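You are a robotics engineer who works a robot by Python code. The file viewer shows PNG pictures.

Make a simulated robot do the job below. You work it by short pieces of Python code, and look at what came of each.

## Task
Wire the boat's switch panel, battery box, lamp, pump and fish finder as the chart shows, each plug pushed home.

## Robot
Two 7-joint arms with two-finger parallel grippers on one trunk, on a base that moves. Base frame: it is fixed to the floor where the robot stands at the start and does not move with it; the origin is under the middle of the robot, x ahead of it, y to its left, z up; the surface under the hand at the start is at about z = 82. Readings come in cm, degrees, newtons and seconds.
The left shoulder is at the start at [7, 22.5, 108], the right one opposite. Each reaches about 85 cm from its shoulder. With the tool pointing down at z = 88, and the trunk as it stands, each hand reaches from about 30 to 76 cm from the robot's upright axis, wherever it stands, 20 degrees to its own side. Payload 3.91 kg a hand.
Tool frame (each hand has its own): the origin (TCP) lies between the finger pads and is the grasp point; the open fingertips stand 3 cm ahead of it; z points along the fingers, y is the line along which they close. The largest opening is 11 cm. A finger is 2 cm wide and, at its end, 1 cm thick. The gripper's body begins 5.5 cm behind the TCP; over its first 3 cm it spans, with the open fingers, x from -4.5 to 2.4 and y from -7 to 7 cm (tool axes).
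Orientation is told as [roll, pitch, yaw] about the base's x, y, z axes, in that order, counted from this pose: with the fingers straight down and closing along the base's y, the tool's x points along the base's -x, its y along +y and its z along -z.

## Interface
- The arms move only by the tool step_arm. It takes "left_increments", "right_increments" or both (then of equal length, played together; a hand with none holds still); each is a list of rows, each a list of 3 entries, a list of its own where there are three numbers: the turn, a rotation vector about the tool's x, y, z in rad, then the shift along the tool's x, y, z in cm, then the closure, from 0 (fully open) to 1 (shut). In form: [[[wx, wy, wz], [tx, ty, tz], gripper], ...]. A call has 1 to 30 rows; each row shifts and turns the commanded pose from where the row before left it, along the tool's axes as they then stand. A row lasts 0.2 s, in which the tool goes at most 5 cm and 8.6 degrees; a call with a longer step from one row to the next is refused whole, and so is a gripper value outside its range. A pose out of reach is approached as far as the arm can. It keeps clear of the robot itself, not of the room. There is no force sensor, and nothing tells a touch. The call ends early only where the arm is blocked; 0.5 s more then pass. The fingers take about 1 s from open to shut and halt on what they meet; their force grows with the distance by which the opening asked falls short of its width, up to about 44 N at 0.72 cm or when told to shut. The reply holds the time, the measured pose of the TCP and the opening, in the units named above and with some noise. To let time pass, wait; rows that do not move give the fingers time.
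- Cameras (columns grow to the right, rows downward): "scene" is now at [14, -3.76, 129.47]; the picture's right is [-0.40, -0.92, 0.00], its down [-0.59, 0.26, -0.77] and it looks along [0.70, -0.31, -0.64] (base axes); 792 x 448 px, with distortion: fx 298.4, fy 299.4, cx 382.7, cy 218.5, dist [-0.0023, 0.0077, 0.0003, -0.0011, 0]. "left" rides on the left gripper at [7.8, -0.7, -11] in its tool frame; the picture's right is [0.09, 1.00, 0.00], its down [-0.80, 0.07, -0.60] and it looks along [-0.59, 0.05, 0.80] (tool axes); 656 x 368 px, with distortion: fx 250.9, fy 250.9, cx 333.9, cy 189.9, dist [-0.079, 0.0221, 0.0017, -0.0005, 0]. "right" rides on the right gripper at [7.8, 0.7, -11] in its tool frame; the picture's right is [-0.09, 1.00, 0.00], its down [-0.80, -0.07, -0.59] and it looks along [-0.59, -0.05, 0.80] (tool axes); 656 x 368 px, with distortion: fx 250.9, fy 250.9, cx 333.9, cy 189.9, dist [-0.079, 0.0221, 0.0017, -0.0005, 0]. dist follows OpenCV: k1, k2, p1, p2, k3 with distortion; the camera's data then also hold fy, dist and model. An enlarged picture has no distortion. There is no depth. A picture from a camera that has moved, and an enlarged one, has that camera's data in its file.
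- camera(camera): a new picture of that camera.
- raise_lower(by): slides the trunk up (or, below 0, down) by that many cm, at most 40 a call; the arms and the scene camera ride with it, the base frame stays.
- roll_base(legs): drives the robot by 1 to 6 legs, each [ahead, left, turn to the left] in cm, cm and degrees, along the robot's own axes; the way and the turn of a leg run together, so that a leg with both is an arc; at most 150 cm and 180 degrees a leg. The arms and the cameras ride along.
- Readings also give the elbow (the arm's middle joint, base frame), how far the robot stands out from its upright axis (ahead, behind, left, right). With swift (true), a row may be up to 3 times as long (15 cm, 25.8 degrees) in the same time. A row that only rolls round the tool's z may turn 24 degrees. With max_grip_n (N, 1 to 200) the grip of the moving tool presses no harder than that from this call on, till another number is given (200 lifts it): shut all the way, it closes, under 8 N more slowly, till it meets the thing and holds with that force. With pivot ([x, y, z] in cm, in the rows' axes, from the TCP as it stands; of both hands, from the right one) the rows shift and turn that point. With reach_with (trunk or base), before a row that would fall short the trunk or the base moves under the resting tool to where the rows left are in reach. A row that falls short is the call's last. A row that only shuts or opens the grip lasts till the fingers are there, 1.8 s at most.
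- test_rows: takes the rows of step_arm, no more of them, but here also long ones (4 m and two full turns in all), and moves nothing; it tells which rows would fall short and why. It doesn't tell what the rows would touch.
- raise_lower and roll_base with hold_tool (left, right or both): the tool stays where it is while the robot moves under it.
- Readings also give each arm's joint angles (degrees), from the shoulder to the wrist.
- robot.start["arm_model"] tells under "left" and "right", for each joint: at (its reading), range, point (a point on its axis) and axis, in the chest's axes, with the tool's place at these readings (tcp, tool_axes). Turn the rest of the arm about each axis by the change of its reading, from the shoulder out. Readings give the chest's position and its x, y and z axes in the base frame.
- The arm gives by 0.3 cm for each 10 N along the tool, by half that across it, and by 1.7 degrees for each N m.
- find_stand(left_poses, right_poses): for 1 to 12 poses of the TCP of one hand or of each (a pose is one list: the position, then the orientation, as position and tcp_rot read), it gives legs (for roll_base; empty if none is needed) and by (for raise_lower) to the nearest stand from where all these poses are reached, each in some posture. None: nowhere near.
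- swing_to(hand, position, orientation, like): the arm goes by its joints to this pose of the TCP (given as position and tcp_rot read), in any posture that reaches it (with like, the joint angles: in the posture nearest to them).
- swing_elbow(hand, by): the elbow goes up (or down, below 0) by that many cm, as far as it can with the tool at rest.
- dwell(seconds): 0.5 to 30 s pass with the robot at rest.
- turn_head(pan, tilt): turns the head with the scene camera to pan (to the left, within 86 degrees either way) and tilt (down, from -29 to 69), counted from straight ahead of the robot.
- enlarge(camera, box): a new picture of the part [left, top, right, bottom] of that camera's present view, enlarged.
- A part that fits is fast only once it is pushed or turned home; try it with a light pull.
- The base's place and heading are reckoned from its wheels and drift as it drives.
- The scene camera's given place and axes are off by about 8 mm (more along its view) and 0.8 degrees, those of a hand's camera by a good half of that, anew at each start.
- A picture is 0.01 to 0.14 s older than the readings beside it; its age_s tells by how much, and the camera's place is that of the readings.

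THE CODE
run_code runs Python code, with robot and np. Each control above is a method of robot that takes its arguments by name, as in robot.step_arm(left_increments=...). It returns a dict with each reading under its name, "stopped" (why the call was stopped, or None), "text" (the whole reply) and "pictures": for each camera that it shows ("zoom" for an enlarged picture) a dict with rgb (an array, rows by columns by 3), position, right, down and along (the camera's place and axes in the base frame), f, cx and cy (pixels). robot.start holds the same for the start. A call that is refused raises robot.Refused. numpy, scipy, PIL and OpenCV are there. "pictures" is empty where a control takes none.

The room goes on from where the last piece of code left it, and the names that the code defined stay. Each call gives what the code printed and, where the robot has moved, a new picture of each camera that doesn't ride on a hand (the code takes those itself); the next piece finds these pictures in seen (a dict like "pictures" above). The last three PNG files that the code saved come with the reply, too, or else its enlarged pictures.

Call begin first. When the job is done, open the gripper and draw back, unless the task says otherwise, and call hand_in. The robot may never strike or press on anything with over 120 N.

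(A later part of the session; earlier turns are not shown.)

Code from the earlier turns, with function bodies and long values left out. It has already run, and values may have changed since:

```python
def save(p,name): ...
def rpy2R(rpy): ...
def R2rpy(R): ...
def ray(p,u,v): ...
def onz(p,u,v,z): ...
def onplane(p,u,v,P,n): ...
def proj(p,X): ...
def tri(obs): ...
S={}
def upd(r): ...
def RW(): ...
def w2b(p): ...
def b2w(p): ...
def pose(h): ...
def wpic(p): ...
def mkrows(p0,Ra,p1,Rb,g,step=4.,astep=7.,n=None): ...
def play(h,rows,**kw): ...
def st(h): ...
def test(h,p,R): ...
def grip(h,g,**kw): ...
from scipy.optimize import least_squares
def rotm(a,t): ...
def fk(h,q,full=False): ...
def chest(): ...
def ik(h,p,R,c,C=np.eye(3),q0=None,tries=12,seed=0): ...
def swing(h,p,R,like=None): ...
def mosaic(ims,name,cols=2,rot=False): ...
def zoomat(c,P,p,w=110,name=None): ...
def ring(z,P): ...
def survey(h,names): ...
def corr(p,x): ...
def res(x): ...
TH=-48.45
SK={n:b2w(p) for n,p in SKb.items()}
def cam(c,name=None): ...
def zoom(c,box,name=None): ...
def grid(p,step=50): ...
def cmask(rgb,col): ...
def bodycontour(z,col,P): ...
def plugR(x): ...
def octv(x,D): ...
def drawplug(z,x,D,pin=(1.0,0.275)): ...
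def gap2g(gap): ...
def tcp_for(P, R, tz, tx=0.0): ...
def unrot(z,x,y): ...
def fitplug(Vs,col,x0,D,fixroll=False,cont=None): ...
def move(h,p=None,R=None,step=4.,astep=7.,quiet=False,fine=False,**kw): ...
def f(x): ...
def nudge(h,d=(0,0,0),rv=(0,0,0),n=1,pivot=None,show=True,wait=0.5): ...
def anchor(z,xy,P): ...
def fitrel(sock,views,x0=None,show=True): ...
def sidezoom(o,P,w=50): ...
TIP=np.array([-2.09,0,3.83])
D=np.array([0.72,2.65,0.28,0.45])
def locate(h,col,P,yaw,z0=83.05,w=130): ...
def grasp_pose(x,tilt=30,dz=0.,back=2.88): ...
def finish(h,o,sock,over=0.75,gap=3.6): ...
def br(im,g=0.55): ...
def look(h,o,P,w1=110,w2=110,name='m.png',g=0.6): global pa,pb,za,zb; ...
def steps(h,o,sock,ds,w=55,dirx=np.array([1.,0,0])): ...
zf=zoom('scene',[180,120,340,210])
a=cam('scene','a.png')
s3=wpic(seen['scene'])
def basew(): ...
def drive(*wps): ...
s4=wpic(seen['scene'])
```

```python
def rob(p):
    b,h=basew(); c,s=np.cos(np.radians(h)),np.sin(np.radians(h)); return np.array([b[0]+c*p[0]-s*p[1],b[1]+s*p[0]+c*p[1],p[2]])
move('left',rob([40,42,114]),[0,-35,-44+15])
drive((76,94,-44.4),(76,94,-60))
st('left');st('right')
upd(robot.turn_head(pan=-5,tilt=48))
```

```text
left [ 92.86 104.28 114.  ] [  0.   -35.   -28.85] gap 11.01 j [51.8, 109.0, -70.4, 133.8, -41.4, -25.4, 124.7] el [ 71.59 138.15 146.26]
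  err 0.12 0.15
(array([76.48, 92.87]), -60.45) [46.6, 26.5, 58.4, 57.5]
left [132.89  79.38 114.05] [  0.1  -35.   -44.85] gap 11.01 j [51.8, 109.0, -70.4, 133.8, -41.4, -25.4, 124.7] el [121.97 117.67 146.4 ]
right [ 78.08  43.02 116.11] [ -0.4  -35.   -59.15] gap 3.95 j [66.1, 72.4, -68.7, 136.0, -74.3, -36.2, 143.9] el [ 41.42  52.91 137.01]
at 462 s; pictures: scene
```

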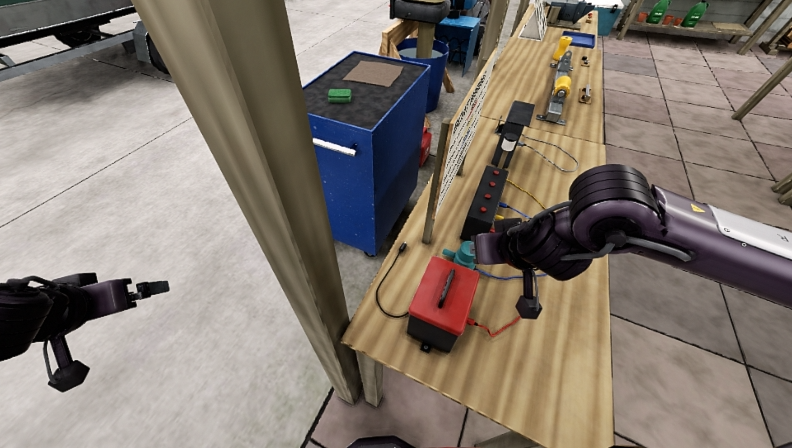

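```python
s5=wpic(seen['scene'])
for n,(u,v) in dict(tbl_corner=(341,342),plug1=(403,247),ubottom=(392,316),chartpost=(426,243)).items(): print(n,onz(s5,u,v,82.3))
c,C=chest(); print(c)
pg=np.array([101,29,85.4])
for dz in(0,-8,-14): print(dz,ik('right',pg,[0,-30,-90],c+[0,0,dz],C,q0=np.array([60,20,-85,70,-45,-30,120.])))
move('right',[97,40,116],[0,-30,-85],step=3)
r=upd(robot.raise_lower(by=-12)); st('right'); st('left')
pr=cam('right'); mosaic([pr],'m.png',cols=1,rot=True)
```

```text
tbl_corner [104.42  59.84  82.3 ]
plug1 [101.26  25.14  82.3 ]
ubottom [95.23 47.98 82.3 ]
chartpost [94.99 20.46 82.3 ]
[ 77.04  92.7  140.61]
0 []
-8 [(26.7, array([ 47.,   4., -51.,  42., -18., -61.,  89.]), array([ 72.,  56., 113.]))]
-14 [(30.7, array([ 48.,   8., -48.,  52., -31., -70.,  98.]), array([ 70.,  54., 108.]))]
clock: 463.0
left_position: [174.69, -19.14, 114.13]
left_tcp_rot: [0.0, -35.1, -93.4]
left_finger_gap: 11.01
left_joint angles: [52.9, 109.3, -70.5, 134.2, -42.2, -25.1, 125.0]
left_elbow: [196.19, 14.34, 146.08]
right_position: [115.57, -9.34, 116.03]
right_tcp_rot: [0.4, -32.8, -119.1]
right_finger_gap: 3.95
right_joint angles: [90.9, 46.3, -92.7, 120.7, -83.9, -33.3, 173.3]
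right_elbow: [97.54, 18.13, 140.54]
right hand out of reach, approached as far as the arm can: row 4 (row 4: joint 5, 7 at its end (1 is at the shoulder); short by 2.4 cm and 4.0 degrees)
right joints allow a turn about the tool's z of: [0.0, -360.0]
trunk travel left (down, up): [-90.3, 3.7]
robot x, y, heading: [147.4, 32.01, -108.9]
stands out: [52.2, 26.5, 58.4, 49.2]
chest position: [147.66, 31.45, 140.49]
chest axes: [[-0.3214, -0.947, -0.0026], [0.947, -0.3214, -0.0004], [-0.0004, -0.0026, 1.0]]
head pan, tilt: [-5.0, 48.1]
right [ 86.52  41.72 116.1 ] [  0.3  -32.8  -70.65] gap 3.95 j [90.8, 46.3, -92.7, 120.6, -83.9, -33.4, 173.2] el [ 53.79  46.36 140.54]
  err 10.62 14.77
right [ 86.6   41.58 104.18] [  0.3  -32.9  -70.55] gap 3.95 j [89.9, 46.2, -92.1, 120.3, -84.0, -33.9, 173.0] el [ 54.27  46.34 128.66]
left [132.84  79.48 102.07] [ -0.1  -35.1  -44.75] gap 11.01 j [51.6, 109.2, -70.3, 134.0, -41.2, -25.4, 124.7] el [122.07 117.65 134.4 ]
at 466 s; pictures: scene, m.png
```

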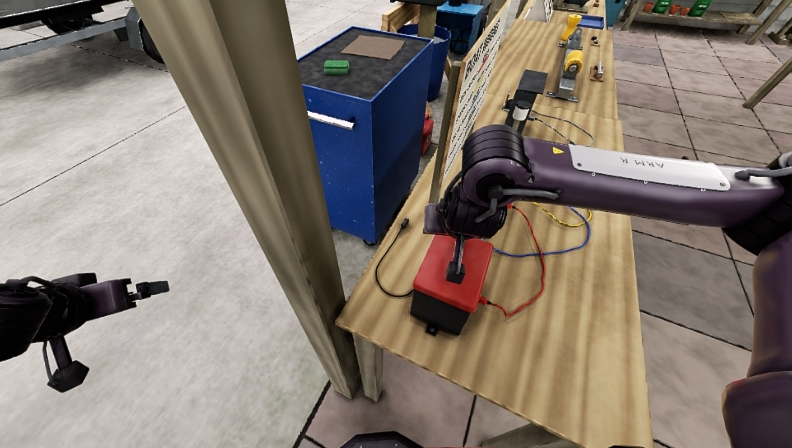

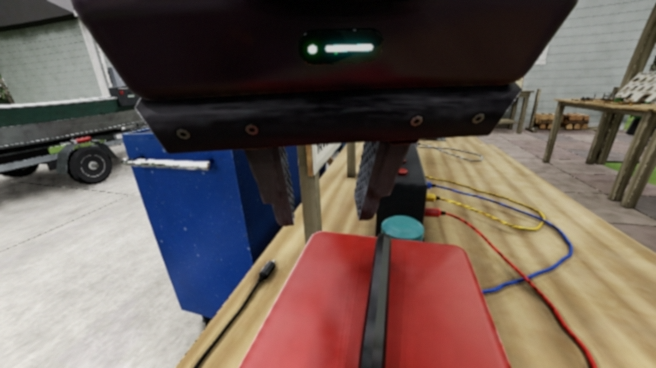

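```python
nudge('right',[0,-1,2],n=2)
r=upd(robot.swing_elbow(hand='right',by=-8)); st('right')
test('right',[100,36,104],[0,-25,-85])
```

```text
right moved [-0.27 -0.99  1.79] [0.09 0.03 0.  ] at [ 86.34  40.59 105.97] [  0.3  -32.8  -70.55] 3.95
right [ 86.34  40.59 105.97] [  0.3  -32.8  -70.55] gap 3.95 j [93.8, 47.1, -92.1, 119.9, -84.4, -30.0, 171.7] el [ 53.76  46.5  129.6 ]
right hand would fall short: row 1, 2, 3 (row 1: joint 5, 7 at its end (1 is at the shoulder); short by 2.4 cm and 3.0 degrees; another posture of the arm reaches the last pose; with reach_with the robot looks for a place from which the rows are in reach)
at 468 s; pictures: scene
```

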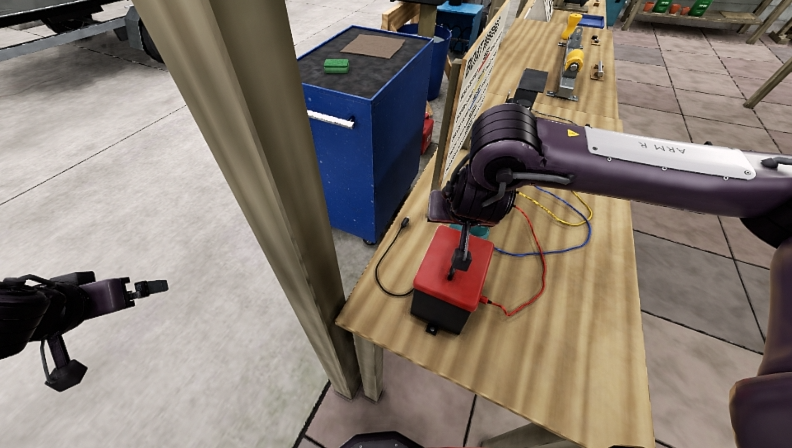

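```python
c,C=chest(); print(c)
q=np.array(S['right_joint angles'])
for dz in(0,6):
  qq=q.copy()
  for p_,o_ in [([86.3,40.6,106],[0,-33,-50]),([94,38,106],[0,-33,-45]),([100,36,104],[0,-33,-45]),([100,34,98],[0,-33,-60]),([100.5,31,92],[0,-30,-80]),([100.5,29,90],[0,-15,-90]),([101,29,85.4],[0,-30,-90]),([101,29,85.4],[0,-30,-100]),([100,36,110],[0,-50,-60]),([100,38,135],[0,-80,-50])]:
    s=ik('right',p_,o_,c+[0,0,dz],C,q0=qq); print(dz,p_,o_,s)
    if s: qq=s[0][1]
```

```text
[ 77.07  92.8  128.28]
0 [86.3, 40.6, 106] [0, -33, -50] [(18.0, array([ 99.,  57., -99., 123., -66., -23., 141.]), array([ 49.,  49., 131.]))]
0 [94, 38, 106] [0, -33, -45] [(20.9, array([ 96.,  44., -97., 107., -63., -20., 134.]), array([ 55.,  46., 131.]))]
0 [100, 36, 104] [0, -33, -45] [(21.7, array([ 89.,  33., -92.,  92., -62., -23., 129.]), array([ 61.,  46., 128.]))]
0 [100, 34, 98] [0, -33, -60] [(16.8, array([ 69.,  27., -73.,  82., -67., -44., 128.]), array([ 63.,  47., 119.]))]
0 [100.5, 31, 92] [0, -30, -80] [(33.7, array([ 42.,  11., -38.,  68., -39., -76.,  90.]), array([ 68.,  55., 107.]))]
0 [100.5, 29, 90] [0, -15, -90] [(23.8, array([ 51.,   1., -24.,  44., -43., -78.,  90.]), array([ 73.,  55., 111.]))]
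0 [101, 29, 85.4] [0, -30, -90] [(29.5, array([ 46.,   7., -47.,  51., -23., -68.,  90.]), array([ 70.,  55., 109.]))]
0 [101, 29, 85.4] [0, -30, -100] [(25.8, array([ 47.,   3., -46.,  46., -16., -73.,  92.]), array([ 72.,  56., 109.]))]
0 [100, 36, 110] [0, -50, -60] [(32.1, array([ 33.,  14., -26., 106., -40., -83.,  68.]), array([ 64.,  57., 105.]))]
0 [100, 38, 135] [0, -80, -50] [(26.7, array([ 48.,  10., -18., 117., -41., -77.,  59.]), array([ 68.,  53., 110.]))]
6 [86.3, 40.6, 106] [0, -33, -50] [(22.1, array([ 78.,  58., -87., 119., -62., -33., 131.]), array([ 48.,  49., 131.]))]
6 [94, 38, 106] [0, -33, -45] [(23.6, array([ 79.,  45., -87., 104., -60., -30., 125.]), array([ 55.,  47., 130.]))]
6 [100, 36, 104] [0, -33, -45] [(24.2, array([ 72.,  33., -80.,  89., -60., -33., 117.]), array([ 61.,  47., 127.]))]
6 [100, 34, 98] [0, -33, -60] [(30.9, array([ 47.,  23., -52.,  79., -53., -58., 100.]), array([ 63.,  52., 116.]))]
6 [100.5, 31, 92] [0, -30, -80] [(34.5, array([ 42.,  11., -46.,  62., -29., -67.,  87.]), array([ 67.,  55., 113.]))]
6 [100.5, 29, 90] [0, -15, -90] [(22.8, array([ 51.,  -0., -30.,  35., -31., -69.,  82.]), array([ 74.,  55., 117.]))]
6 [101, 29, 85.4] [0, -30, -90] [(24.6, array([ 47.,   2., -51.,  37., -13., -59.,  85.]), array([ 73.,  57., 115.]))]
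6 [101, 29, 85.4] [0, -30, -100] [(19.5, array([ 49.,  -4., -49.,  29.,  -7., -61.,  87.]), array([ 75.,  57., 116.]))]
6 [100, 36, 110] [0, -50, -60] [(40.4, array([ 35.,  24., -40., 104., -30., -74.,  74.]), array([ 60.,  55., 112.]))]
6 [100, 38, 135] [0, -80, -50] [(23.7, array([ 51.,  31., -35., 120., -34., -68.,  77.]), array([ 59.,  50., 119.]))]
at 468 s; pictures: none, as the robot has not moved
```

```python
class Short(Exception): pass
def go(h,p,R,**kw):
    r=move(h,p,R,**kw)
    if r['stopped'] or 'out of reach' in r['text'] or np.linalg.norm(pose(h)[0]-p)>1.0: raise Short(h)
    return r
upd(robot.raise_lower(by=4))
go('right',[86.3,40.6,109],[0,-33,-48],step=3,quiet=True)
go('right',[99,37,106],[0,-33,-48],step=3,quiet=True)
go('right',[100,34,99],[0,-28,-65],step=2.5,quiet=True)
go('right',[100.5,31,94],[0,-20,-85],step=2)
pr=cam('right'); zz=zoomat('right',[100.7,26,83],pr,150)
mosaic([pr['rgb'][::-1,::-1],grid(br(zz['rgb'][::-1,::-1],0.7))],'m.png')
```

```text
right [100.34  31.01  94.02] [  0.1  -20.   -84.65] gap 3.95 j [79.9, 9.4, -98.0, 50.2, -67.5, -19.8, 154.1] el [ 72.99  48.85 126.4 ]
  err 0.16 0.4
at 477 s; pictures: scene, m.png
```

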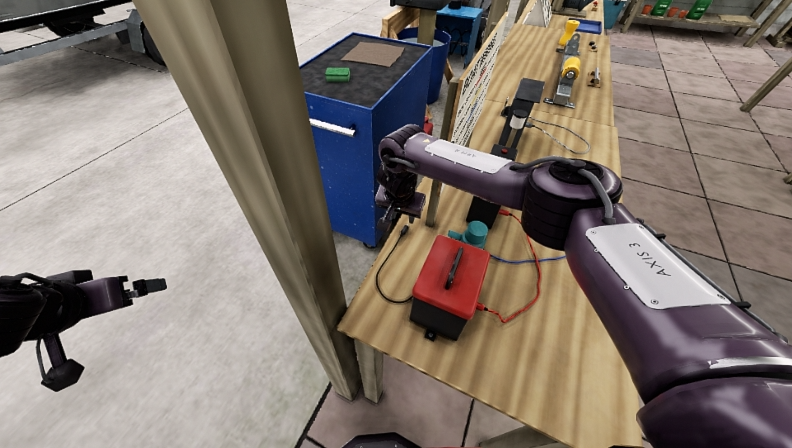

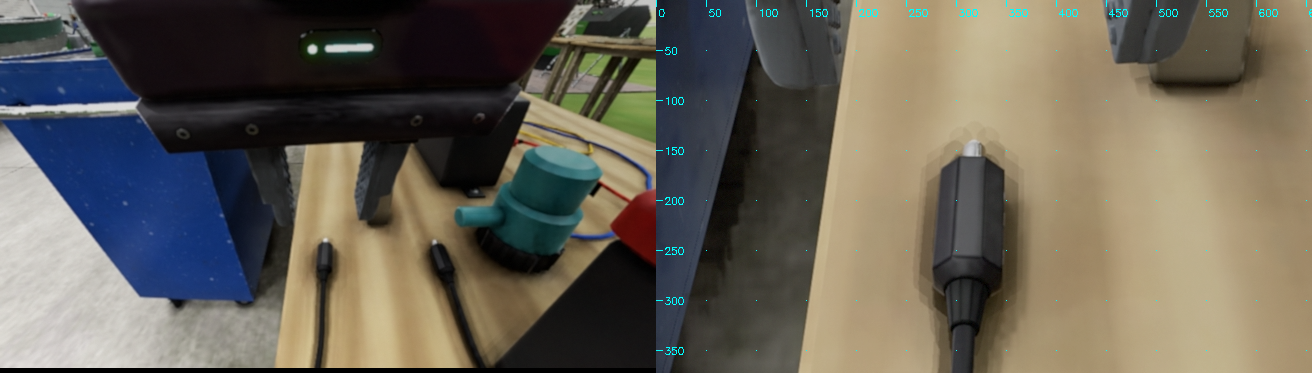

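```python
def fitpts(views,x0,fixz=None):
    def f(x):
        xx=np.r_[x[0],x[1],x[2] if fixz is None else fixz,x[3],0,0]; o=[]
        for z,pts in views:
            for m,xy in pts: o.extend(proj(z,plugR(xx)@np.array(m)+xx[:3])[0]-unrot(z,*xy))
        return np.r_[o,1e-3*(x[2]-83)]
    o=least_squares(f,x0); x=o.x; xx=np.r_[x[0],x[1],x[2] if fixz is None else fixz,x[3],0,0]; print(xx,np.sqrt(np.mean(o.fun**2))); return xx
a_,b_,L_=0.72,0.3,2.72
ptsA=[((0,b_,a_),(307,156)),((0,-b_,a_),(329,157)),((-L_,b_,a_),(299,255)),((-L_,-b_,a_),(324,256)),((-L_,a_,b_),(278,263)),((-L_,-a_,b_),(346,266))]
zA=zz
xk=fitpts([(zA,ptsA)],[101,25,83,-90],83.05)
grip('right',gap2g(4.5))
pg,Rg=grasp_pose(xk); print(pg); test('right',pg,Rg)
go('right',pg+[0,0,2.2],Rg,step=2)
pr=cam('right'); zB=zoomat('right',xk[:3]+[0,1.5,0.5],pr,140)
mosaic([drawplug(zB,xk,D)[::-1,::-1],grid(br(zB['rgb'][::-1,::-1],0.7)),pr['rgb'][::-1,::-1]],'m.png')
```

```text
[100.87  25.91  83.05 -92.75   0.     0.  ] 2.5187621982704758
right gap 4.46
[101.01  28.99  85.48]
every row is in reach
right [101.    28.87  87.42] [ -0.1  -29.7  -92.45] gap 4.46 j [71.9, 0.8, -102.3, 35.0, -55.8, -28.1, 155.2] el [ 76.03  51.8  122.14]
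  err 0.29 0.4
at 481 s; pictures: scene, m.png
```

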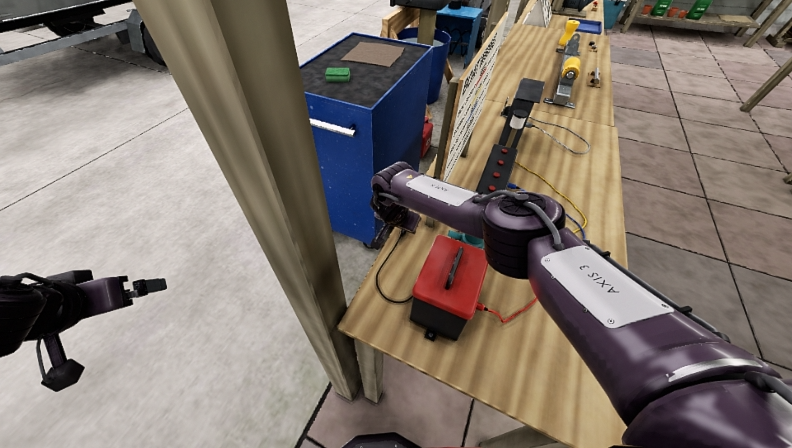

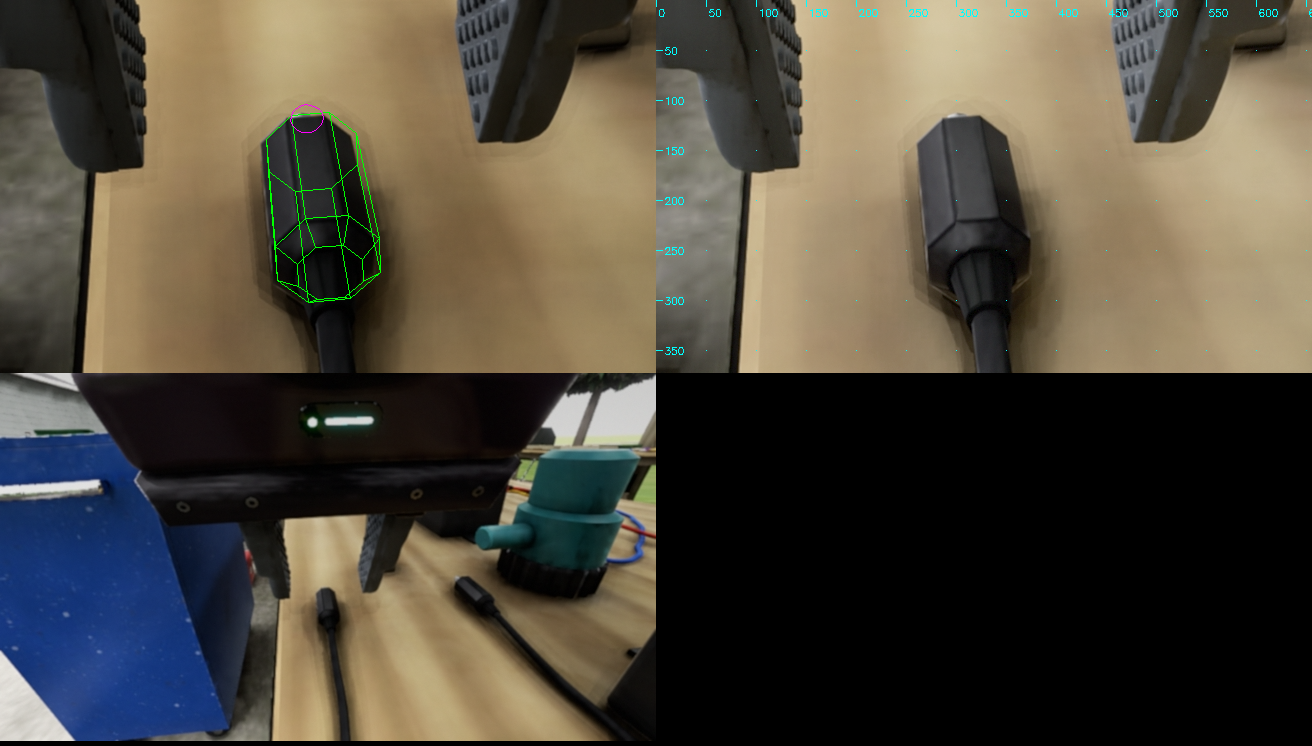

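```python
nudge('right',[0.03,0.1,-1.75],n=3)
pr=cam('right'); zB=zoomat('right',xk[:3]+[0,1.5,0.5],pr,140)
mosaic([grid(br(zB['rgb'][::-1,::-1],0.7))],'m.png',cols=1)
```

```text
right moved [ 0.22  0.19 -1.73] [0. 0. 0.] at [101.23  29.06  85.69] [ -0.1  -29.7  -92.45] 4.46
at 482 s; pictures: scene, m.png
```

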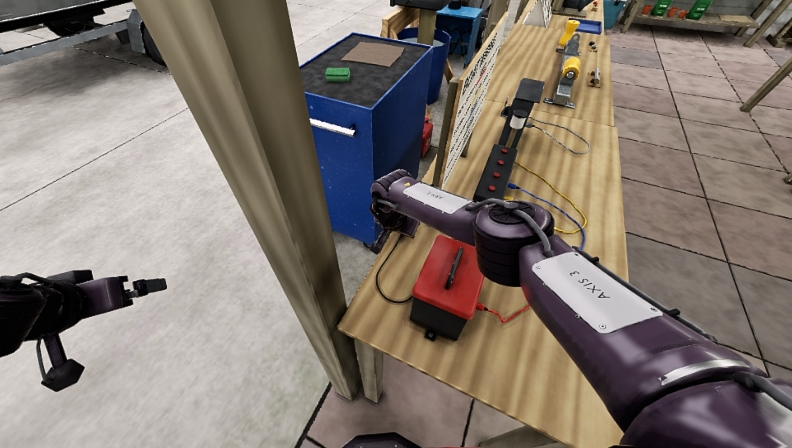

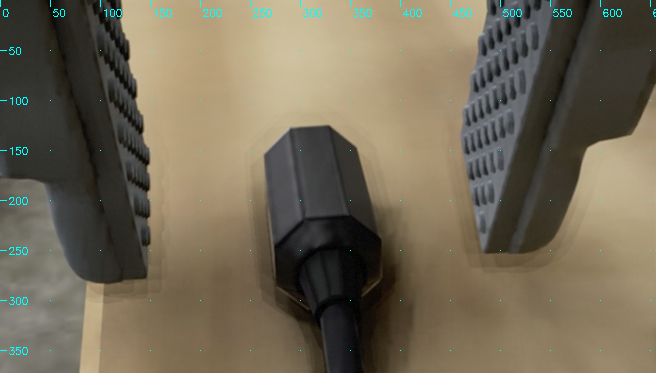

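```python
nudge('right',[-0.08,0,-0.25])
grip('right',1.0); upd(robot.dwell(seconds=0.5)); st('right')
nudge('right',[0,1.5,5],n=4)
p,R=pose('right'); pr=cam('right'); zB=zoomat('right',p+R@np.array([0,0,2.7]),pr,140)
mosaic([grid(br(zB['rgb'][::-1,::-1],0.7)),pr['rgb'][::-1,::-1]],'m.png')
```

```text
right moved [-0.34 -0.05 -0.31] [0. 0. 0.] at [100.89  29.01  85.38] [ -0.1  -29.7  -92.45] 4.46
right gap 1.33
right [100.91  29.08  85.36] [ -0.2  -29.8  -92.45] gap 1.33 j [69.5, -1.5, -102.5, 30.0, -53.1, -27.5, 152.6] el [ 76.89  52.9  121.01]
right moved [0.01 1.62 5.22] [0. 0. 0.] at [100.92  30.7   90.58] [ -0.2  -29.8  -92.45] 1.33
at 486 s; pictures: scene, m.png
```

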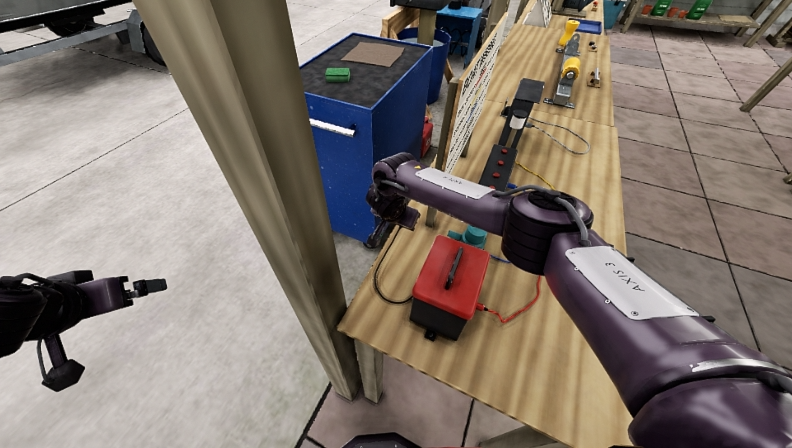

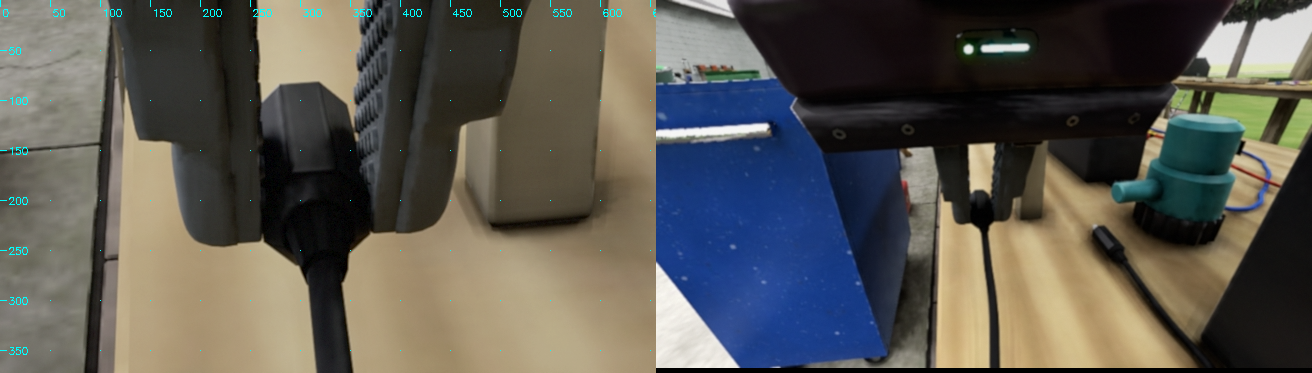

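```python
go('right',[99.5,35,99],[0,-33,-70],step=2,quiet=True)
go('right',[98.5,37,110],[0,-48,-52],step=2)
test('right',[98,38,124],[0,-68,-45])
a=cam('scene')
go('right',[98,38,124],[0,-68,-45],step=2)
save(a,'a.png')
```

```text
right [ 98.56  37.   109.94] [  0.1  -47.6  -52.45] gap 1.33 j [87.2, 39.8, -91.3, 107.3, -57.0, -42.3, 136.8] el [ 57.38  45.94 130.43]
  err 0.08 0.55
every row is in reach
right [ 97.97  37.98 123.99] [ -0.3  -68.6  -44.55] gap 1.33 j [92.1, 53.0, -86.4, 122.6, -40.8, -46.8, 121.2] el [ 51.08  47.42 133.72]
  err 0.04 0.63
at 494 s; pictures: scene, a.png
```

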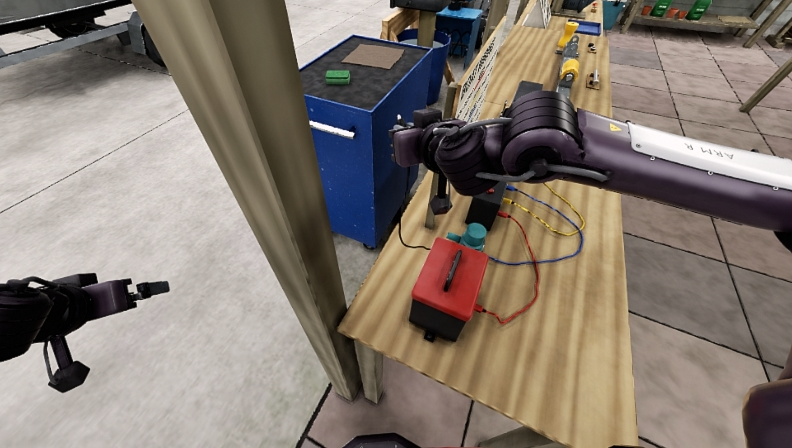

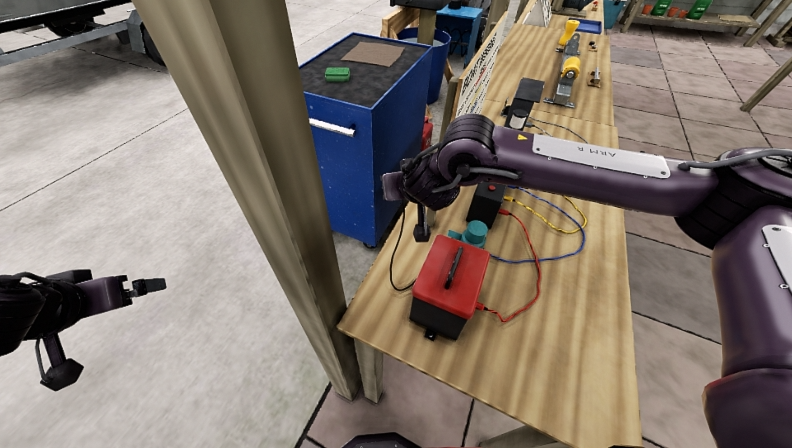

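```python
go('right',[97,37,131],[0,-78,-45],step=1.5)
a=zoom('scene',[330,120,530,300])
upd(robot.raise_lower(by=5)); upd(robot.raise_lower(by=5)); st('right')
b=zoom('scene',[330,120,530,300])
test('right',[97,38,158],[0,-88,-45])
mosaic([a,b],'m.png')
```

```text
right [ 96.8   36.91 131.03] [  0.9  -77.9  -45.75] gap 1.33 j [96.4, 57.6, -84.2, 124.6, -35.1, -46.0, 117.0] el [ 48.55  48.41 134.78]
  err 0.22 0.25
right [ 97.    36.82 140.94] [  0.8  -77.9  -45.65] gap 1.33 j [95.5, 57.6, -84.0, 124.6, -34.4, -46.3, 116.2] el [ 48.64  48.3  144.5 ]
every row is in reach
at 501 s; pictures: scene, m.png
```

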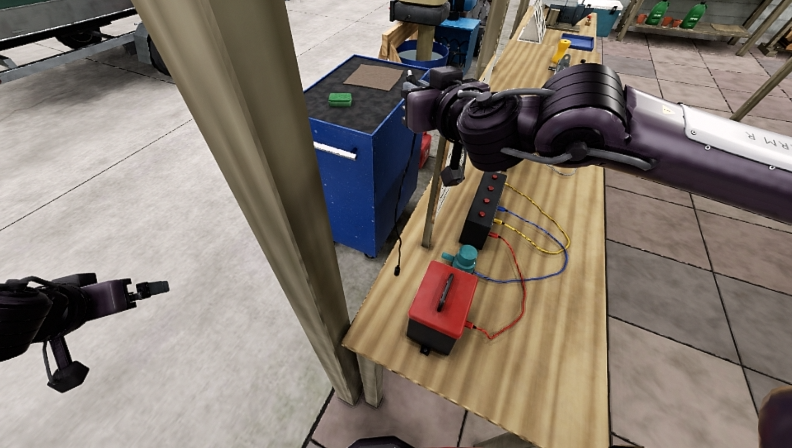

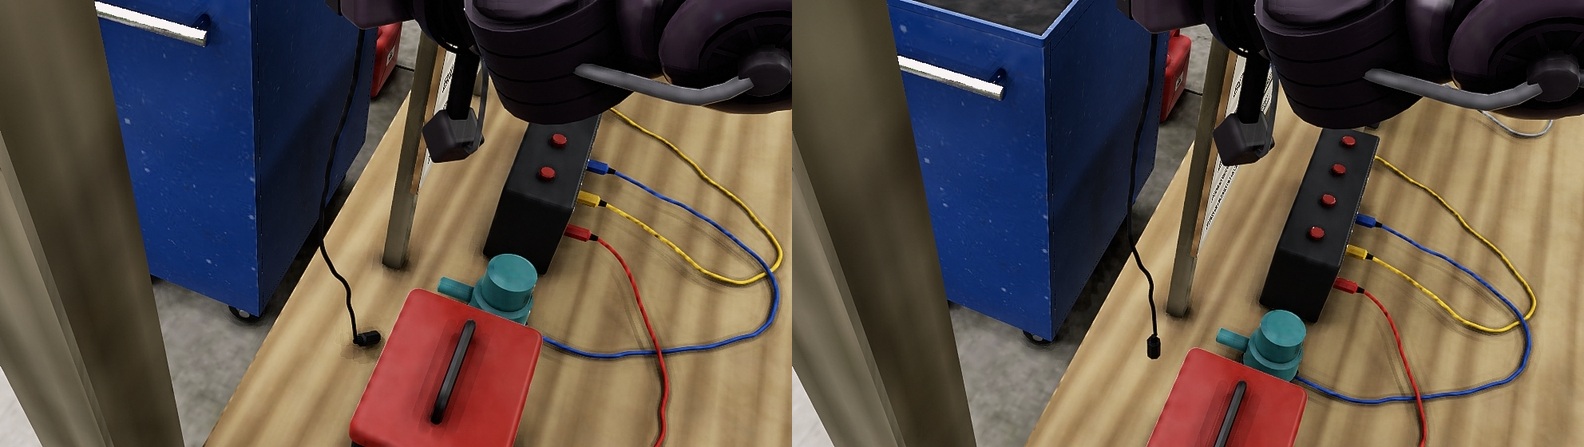

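```python
go('right',[96,39,158],[0,-88,-45],step=2)
upd(robot.dwell(seconds=1.5))
a=cam('scene','a.png')
drive((60,102,-60.4),(30,102,-60.4))
st('right')
```

```text
right [ 95.95  38.94 158.03] [ -2.2  -87.9  -42.75] gap 1.33 j [109.3, 52.3, -69.7, 120.4, -55.8, -40.3, 129.5] el [ 50.34  48.4  150.49]
  err 0.09 0.14
(array([ 29.96, 101.75]), -60.25) [59.7, 26.5, 58.3, 52.3]
right [ 49.08  47.81 158.01] [ -1.   -87.9  -43.65] gap 1.33 j [109.2, 52.3, -69.7, 120.3, -55.8, -40.2, 129.4] el [  3.56  57.34 150.11]
at 514 s; pictures: scene, a.png
```

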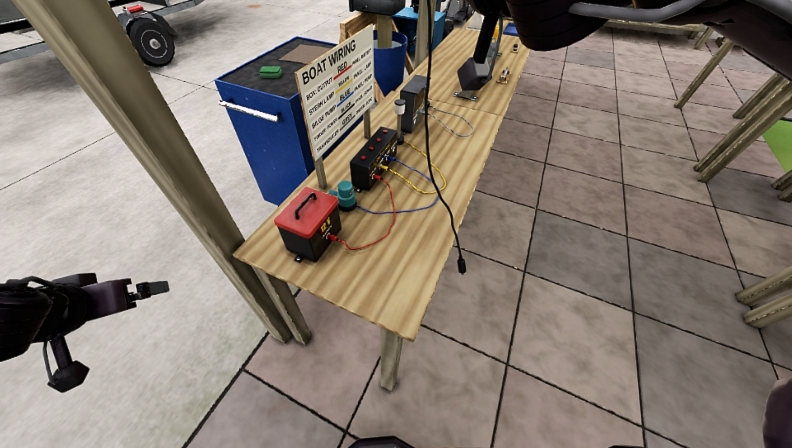

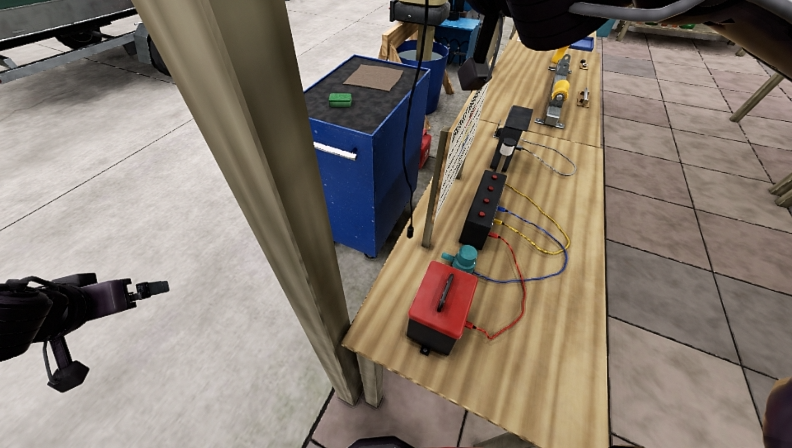

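```python
drive((2,102,0),(2,-16,0),(6,-16,0))
upd(robot.turn_head(pan=0,tilt=48))
upd(robot.dwell(seconds=2))
st('left');st('right')
```

```text
(array([  5.46, -14.5 ]), 0.25) [60.4, 26.5, 58.5, 52.1]
left [ 44.41  27.69 116.06] [  0.   -35.    16.05] gap 11.01 j [52.4, 108.8, -70.9, 133.7, -41.5, -25.5, 124.6] el [  5.5   36.99 147.96]
right [ 61.63 -24.28 157.81] [ -2.3  -88.    18.05] gap 1.33 j [109.0, 52.3, -69.8, 120.3, -55.4, -40.4, 129.1] el [ 31.18 -59.71 150.  ]
at 532 s; pictures: scene
```

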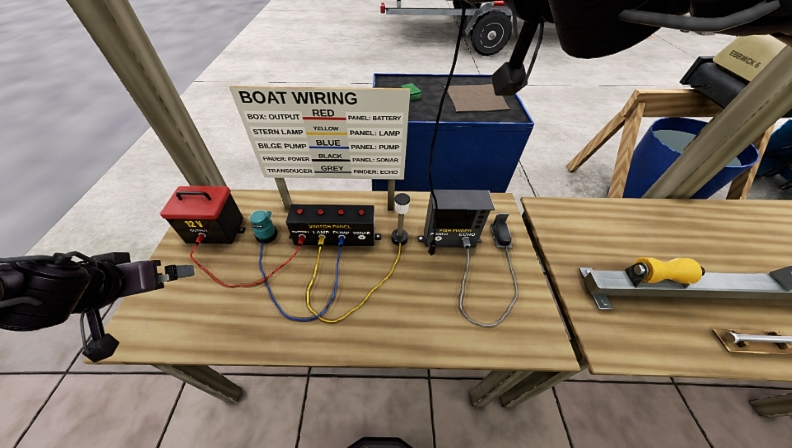

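```python
drive((-7,-14.5,0.25))
upd(robot.raise_lower(by=-10))
go('right',[58,-23,143],[0,-85,0],step=2)
go('left',[46,2,100],[0,-50,-55],step=3)
upd(robot.dwell(seconds=2))
pl=cam('left'); sc=cam('scene')
mosaic([grid(pl['rgb'][::-1,::-1]),grid(sc)],'m.png')
```

```text
(array([ -7.6 , -15.22]), 0.5500000000000043) [59.5, 26.5, 58.5, 52.1]
right [ 57.99 -23.15 142.86] [ -0.4  -85.     0.45] gap 1.33 j [105.9, 35.5, -77.8, 101.7, -58.3, -57.4, 132.4] el [ 24.7  -53.14 140.02]
  err 0.2 0.06
left [ 46.01   1.9  100.03] [  0.2  -50.   -55.35] gap 11.01 j [52.2, 64.6, -73.0, 104.3, -30.2, 2.4, 61.9] el [ 10.86  34.23 124.59]
  err 0.1 0.24
at 550 s; pictures: scene, m.png
```

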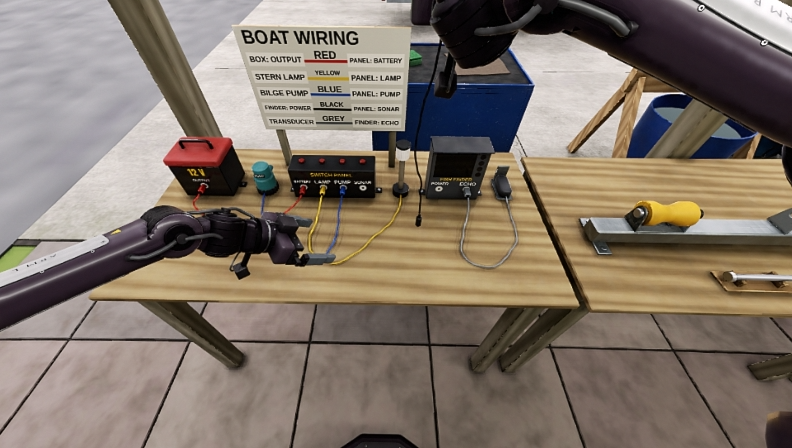

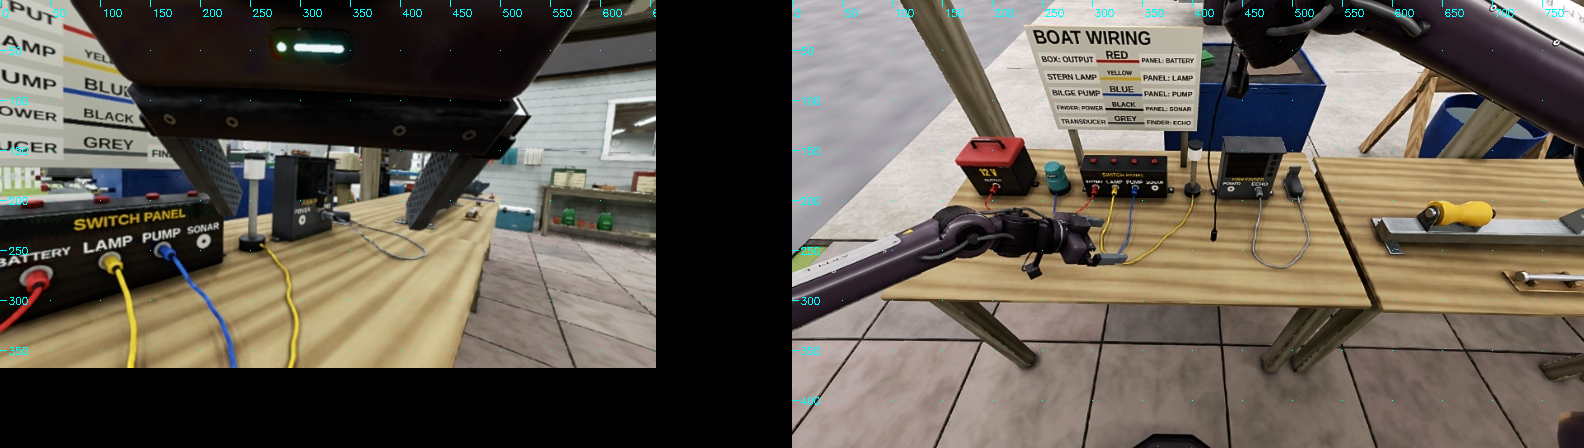

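```python
upd(robot.dwell(seconds=20))
ims=[];PP=[]
for i in range(3):
    upd(robot.dwell(seconds=0.5)); z_=zoom('left',[240,110,400,200]); ims.append(grid(z_['rgb'][::-1,::-1])); PP.append(z_)
zs=zoom('scene',[340,180,500,270]); ims.append(grid(zs))
mosaic(ims,'m.png')
```

```text
at 576 s; pictures: scene, m.png
```

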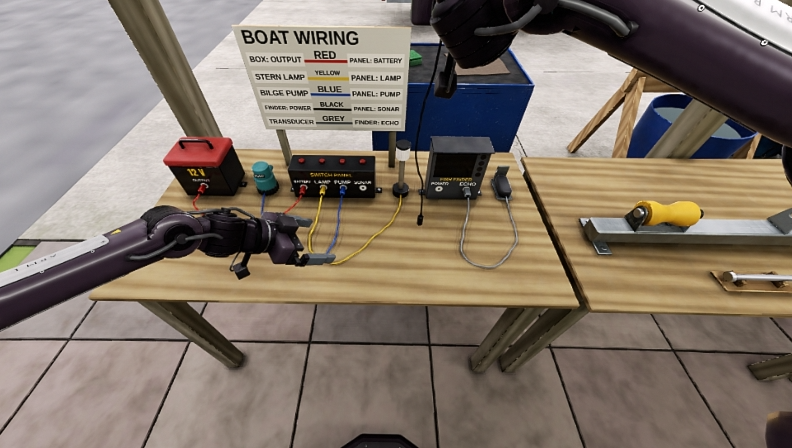

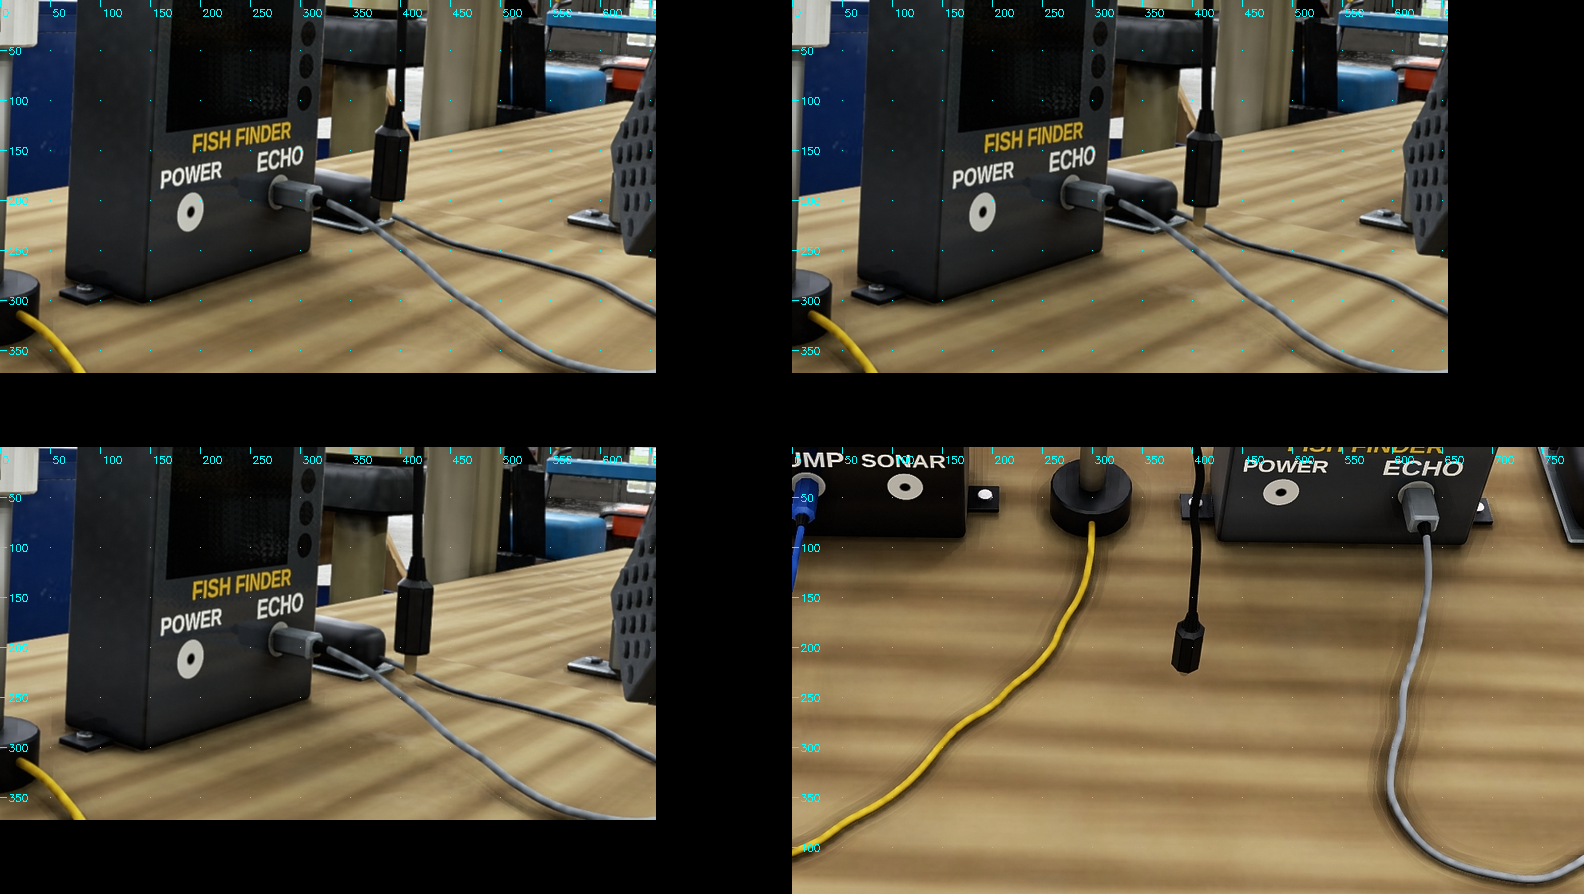

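```python
print(tri([(PP[2],*unrot(PP[2],410,228)),(zs,393,226)]))
print('power',onplane(PP[2],*unrot(PP[2],190,212),[76.6,0,0],np.array([1.,0,0])),tri([(PP[2],*unrot(PP[2],190,212)),(zs,489,45)]))
print('yellow',[onz(zs,u,v,82.5) for u,v in[(297,120),(200,255),(100,345),(0,405)]],'grey',[onz(zs,u,v,82.5) for u,v in[(600,300),(610,385)]])
```

```text
(array([ 58.54, -24.1 ,  91.49]), [0.46, 0.46])
power [ 76.6  -30.96  87.38] (array([ 78.01, -32.15,  87.17]), [0.34, 0.34])
yellow [array([ 76.01, -19.63,  82.5 ]), array([ 64.29, -13.34,  82.5 ]), array([57.42, -7.6 , 82.5 ]), array([53.19, -2.19, 82.5 ])] grey [array([ 61.1 , -37.42,  82.5 ]), array([ 54.98, -36.99,  82.5 ])]
at 576 s; pictures: none, as the robot has not moved
```

```python
go('right',[59,-20,135.5],[0,-85,0],step=0.7,quiet=True)
upd(robot.dwell(seconds=1))
go('right',[56,-21.5,132.5],[0,-83,0],step=0.8,quiet=True)
go('right',[49,-25.5,127],[0,-75,0],step=1.2,quiet=True)
a=zoom('scene',[340,180,540,310])
go('right',[47,-30,114],[0,-58,0],step=1.5,quiet=True)
b=zoom('scene',[340,180,540,310])
go('right',[52,-32,103],[0,-40,0],step=1.5)
mosaic([a,b,cam('left')['rgb'][::-1,::-1]],'m.png')
```

```text
right [ 52.06 -31.91 103.  ] [ -0.1  -40.    -0.15] gap 1.33 j [71.3, 48.2, -83.1, 102.8, -54.3, -43.6, 128.3] el [ 20.34 -58.07 126.16]
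  err 0.11 0.23
at 594 s; pictures: scene, m.png
```

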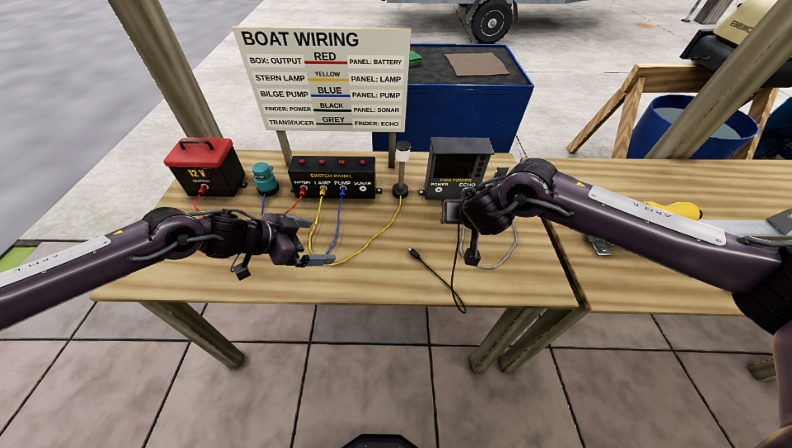

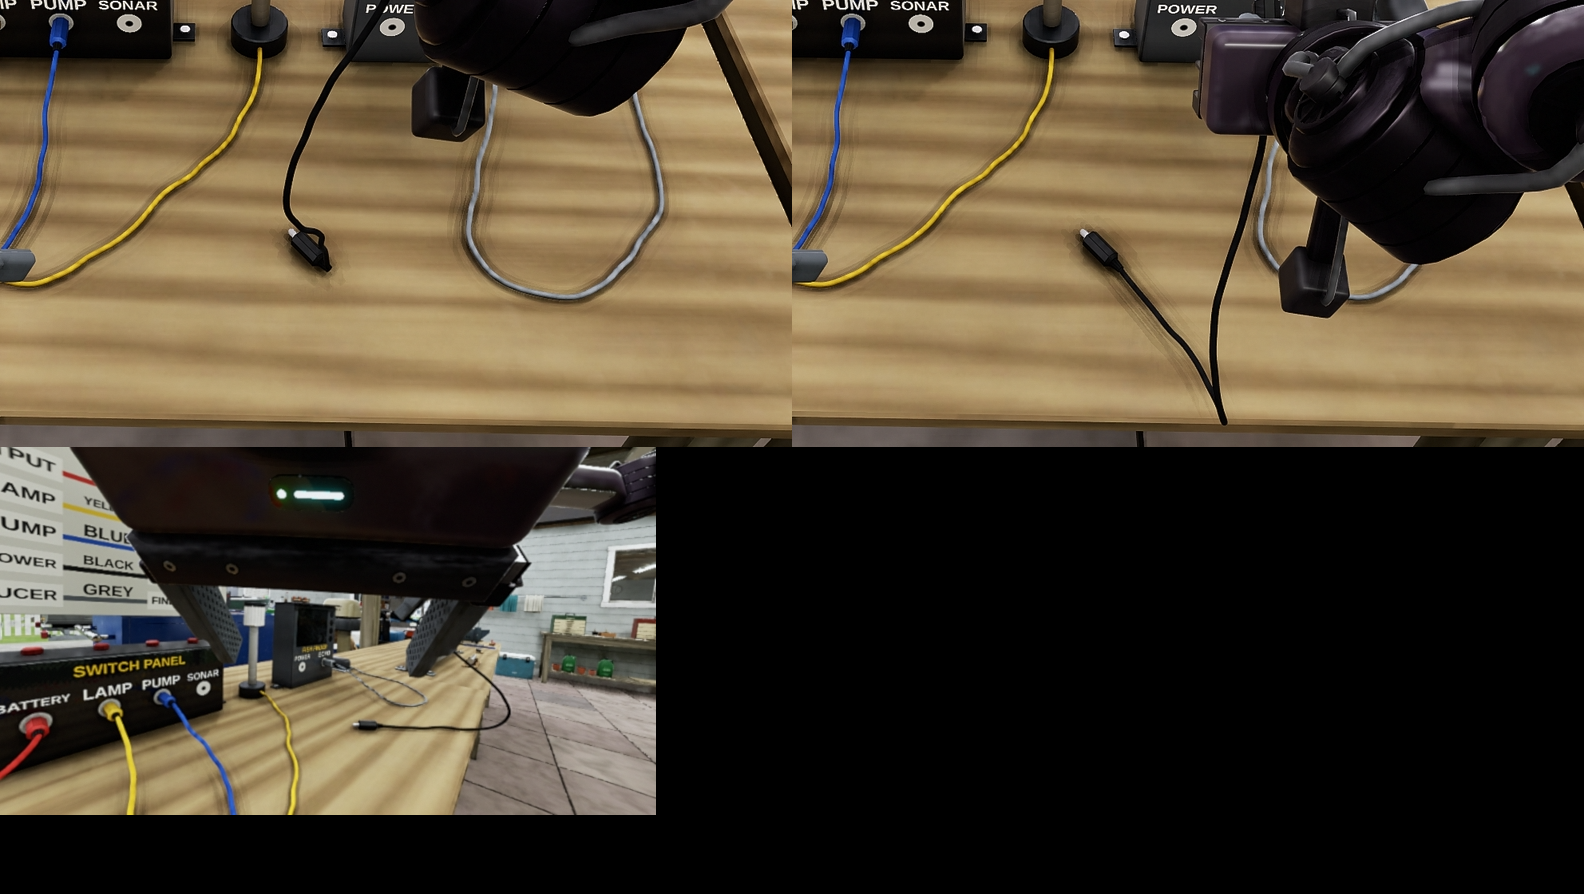

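```python
drive((5.5,-15.2,0.5))
OBS=[];VIEWS=[]
SK0={k:v.copy() for k,v in SK.items()}
for k in SK: SK[k]=SK[k]+[0,1,0]
go('right',[64,-30,97],[0,-35,0],quiet=True); survey('right',['sonar','power'])
go('right',[66,-31,92],[0,-35,0],quiet=True); survey('right',['sonar','power'])
go('left',[62,-4,96],[0,-42,-20],quiet=True); survey('left',['sonar','power'])
go('left',[64,-9,93],[0,-42,-45],quiet=True); survey('left',['sonar','power'])
go('left',[63,-10,91],[0,-45,-66],quiet=True); survey('left',['sonar','power'])
NEW={}
for n in('sonar','power'):
    NEW[n],e=tri([(z,*uv) for h,nn,z,uv,vi in OBS if nn==n]); print(n,NEW[n],e,SK0[n])
```

```text
(array([  5.2, -15. ]), 0.8500000000000014) [62.1, 26.5, 56.0, 50.5]
[('sonar', np.float64(1.14))]
[('sonar', np.float64(1.14))]
[('sonar', np.float64(1.14)), ('power', np.float64(1.11))]
[('sonar', np.float64(1.12)), ('power', np.float64(1.11))]
[('sonar', np.float64(1.13)), ('power', np.float64(1.09))]
sonar [76.84 -6.89 87.23] [0.14, 0.1, 0.01, 0.09, 0.12] [76.63 -7.67 87.18]
power [ 77.31 -31.61  87.14] [0.04, 0.11, 0.08] [ 76.63 -32.3   87.12]
at 606 s; pictures: scene, 1044_zoom.png, 1048_zoom.png, 1049_zoom.png
```

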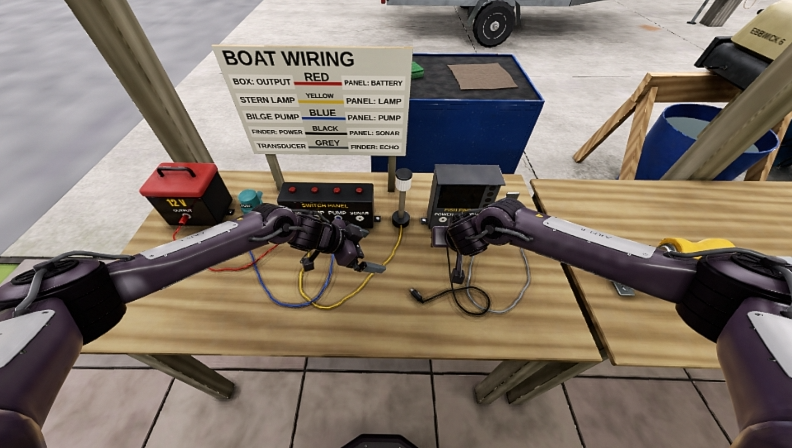

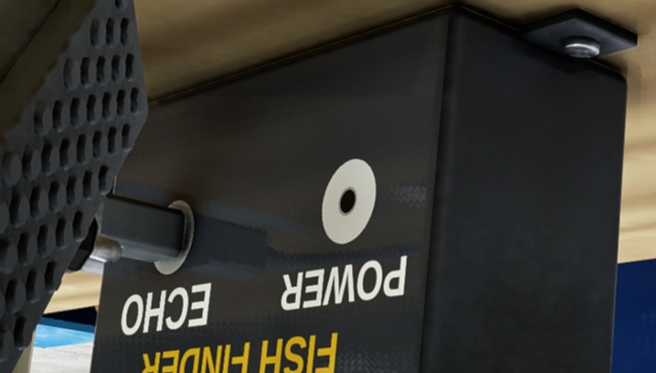

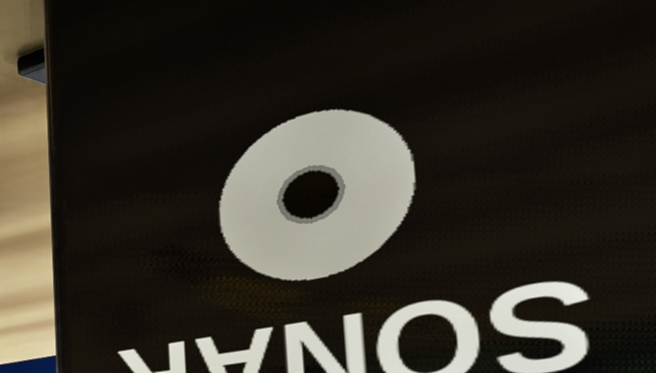

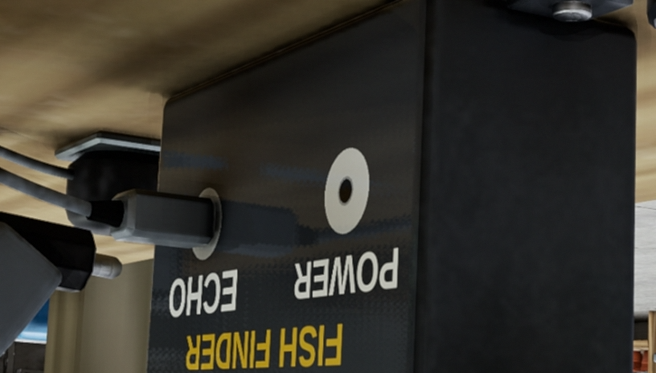

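```python
mb=w2b((NEW['sonar']+NEW['power'])/2); m0=(SK0['sonar']+SK0['power'])/2
TH=TH+1.0; OW=mb-RW()@m0; OW[2]=0
SK={k:v.copy() for k,v in SK0.items()}
go('left',[64,-12,90.5],[0,-45,-68])
Rg=rpy2R([0,-30,0])
go('right',SK['power']+[-3.5,0,0.3]-Rg@TIP,Rg,step=2.,quiet=True)
go('right',SK['power']+[-1.3,0,0]-Rg@TIP,Rg,step=1)
look('right','left',SK['power']+[-1.4,0,0],120,70)
```

```text
left [ 64.12 -12.02  90.51] [ -0.2  -45.3  -67.95] gap 11.01 j [58.4, 30.8, -83.8, 70.7, -33.5, 6.0, 51.5] el [ 35.03  21.7  119.38]
  err 0.13 0.34
right [ 71.69 -32.42  89.43] [ -0.3  -29.9    0.45] gap 1.33 j [65.9, 29.2, -88.7, 63.6, -42.1, -27.7, 110.7] el [ 36.32 -49.9  122.11]
  err 0.14 0.41
at 611 s; pictures: scene, m.png
```

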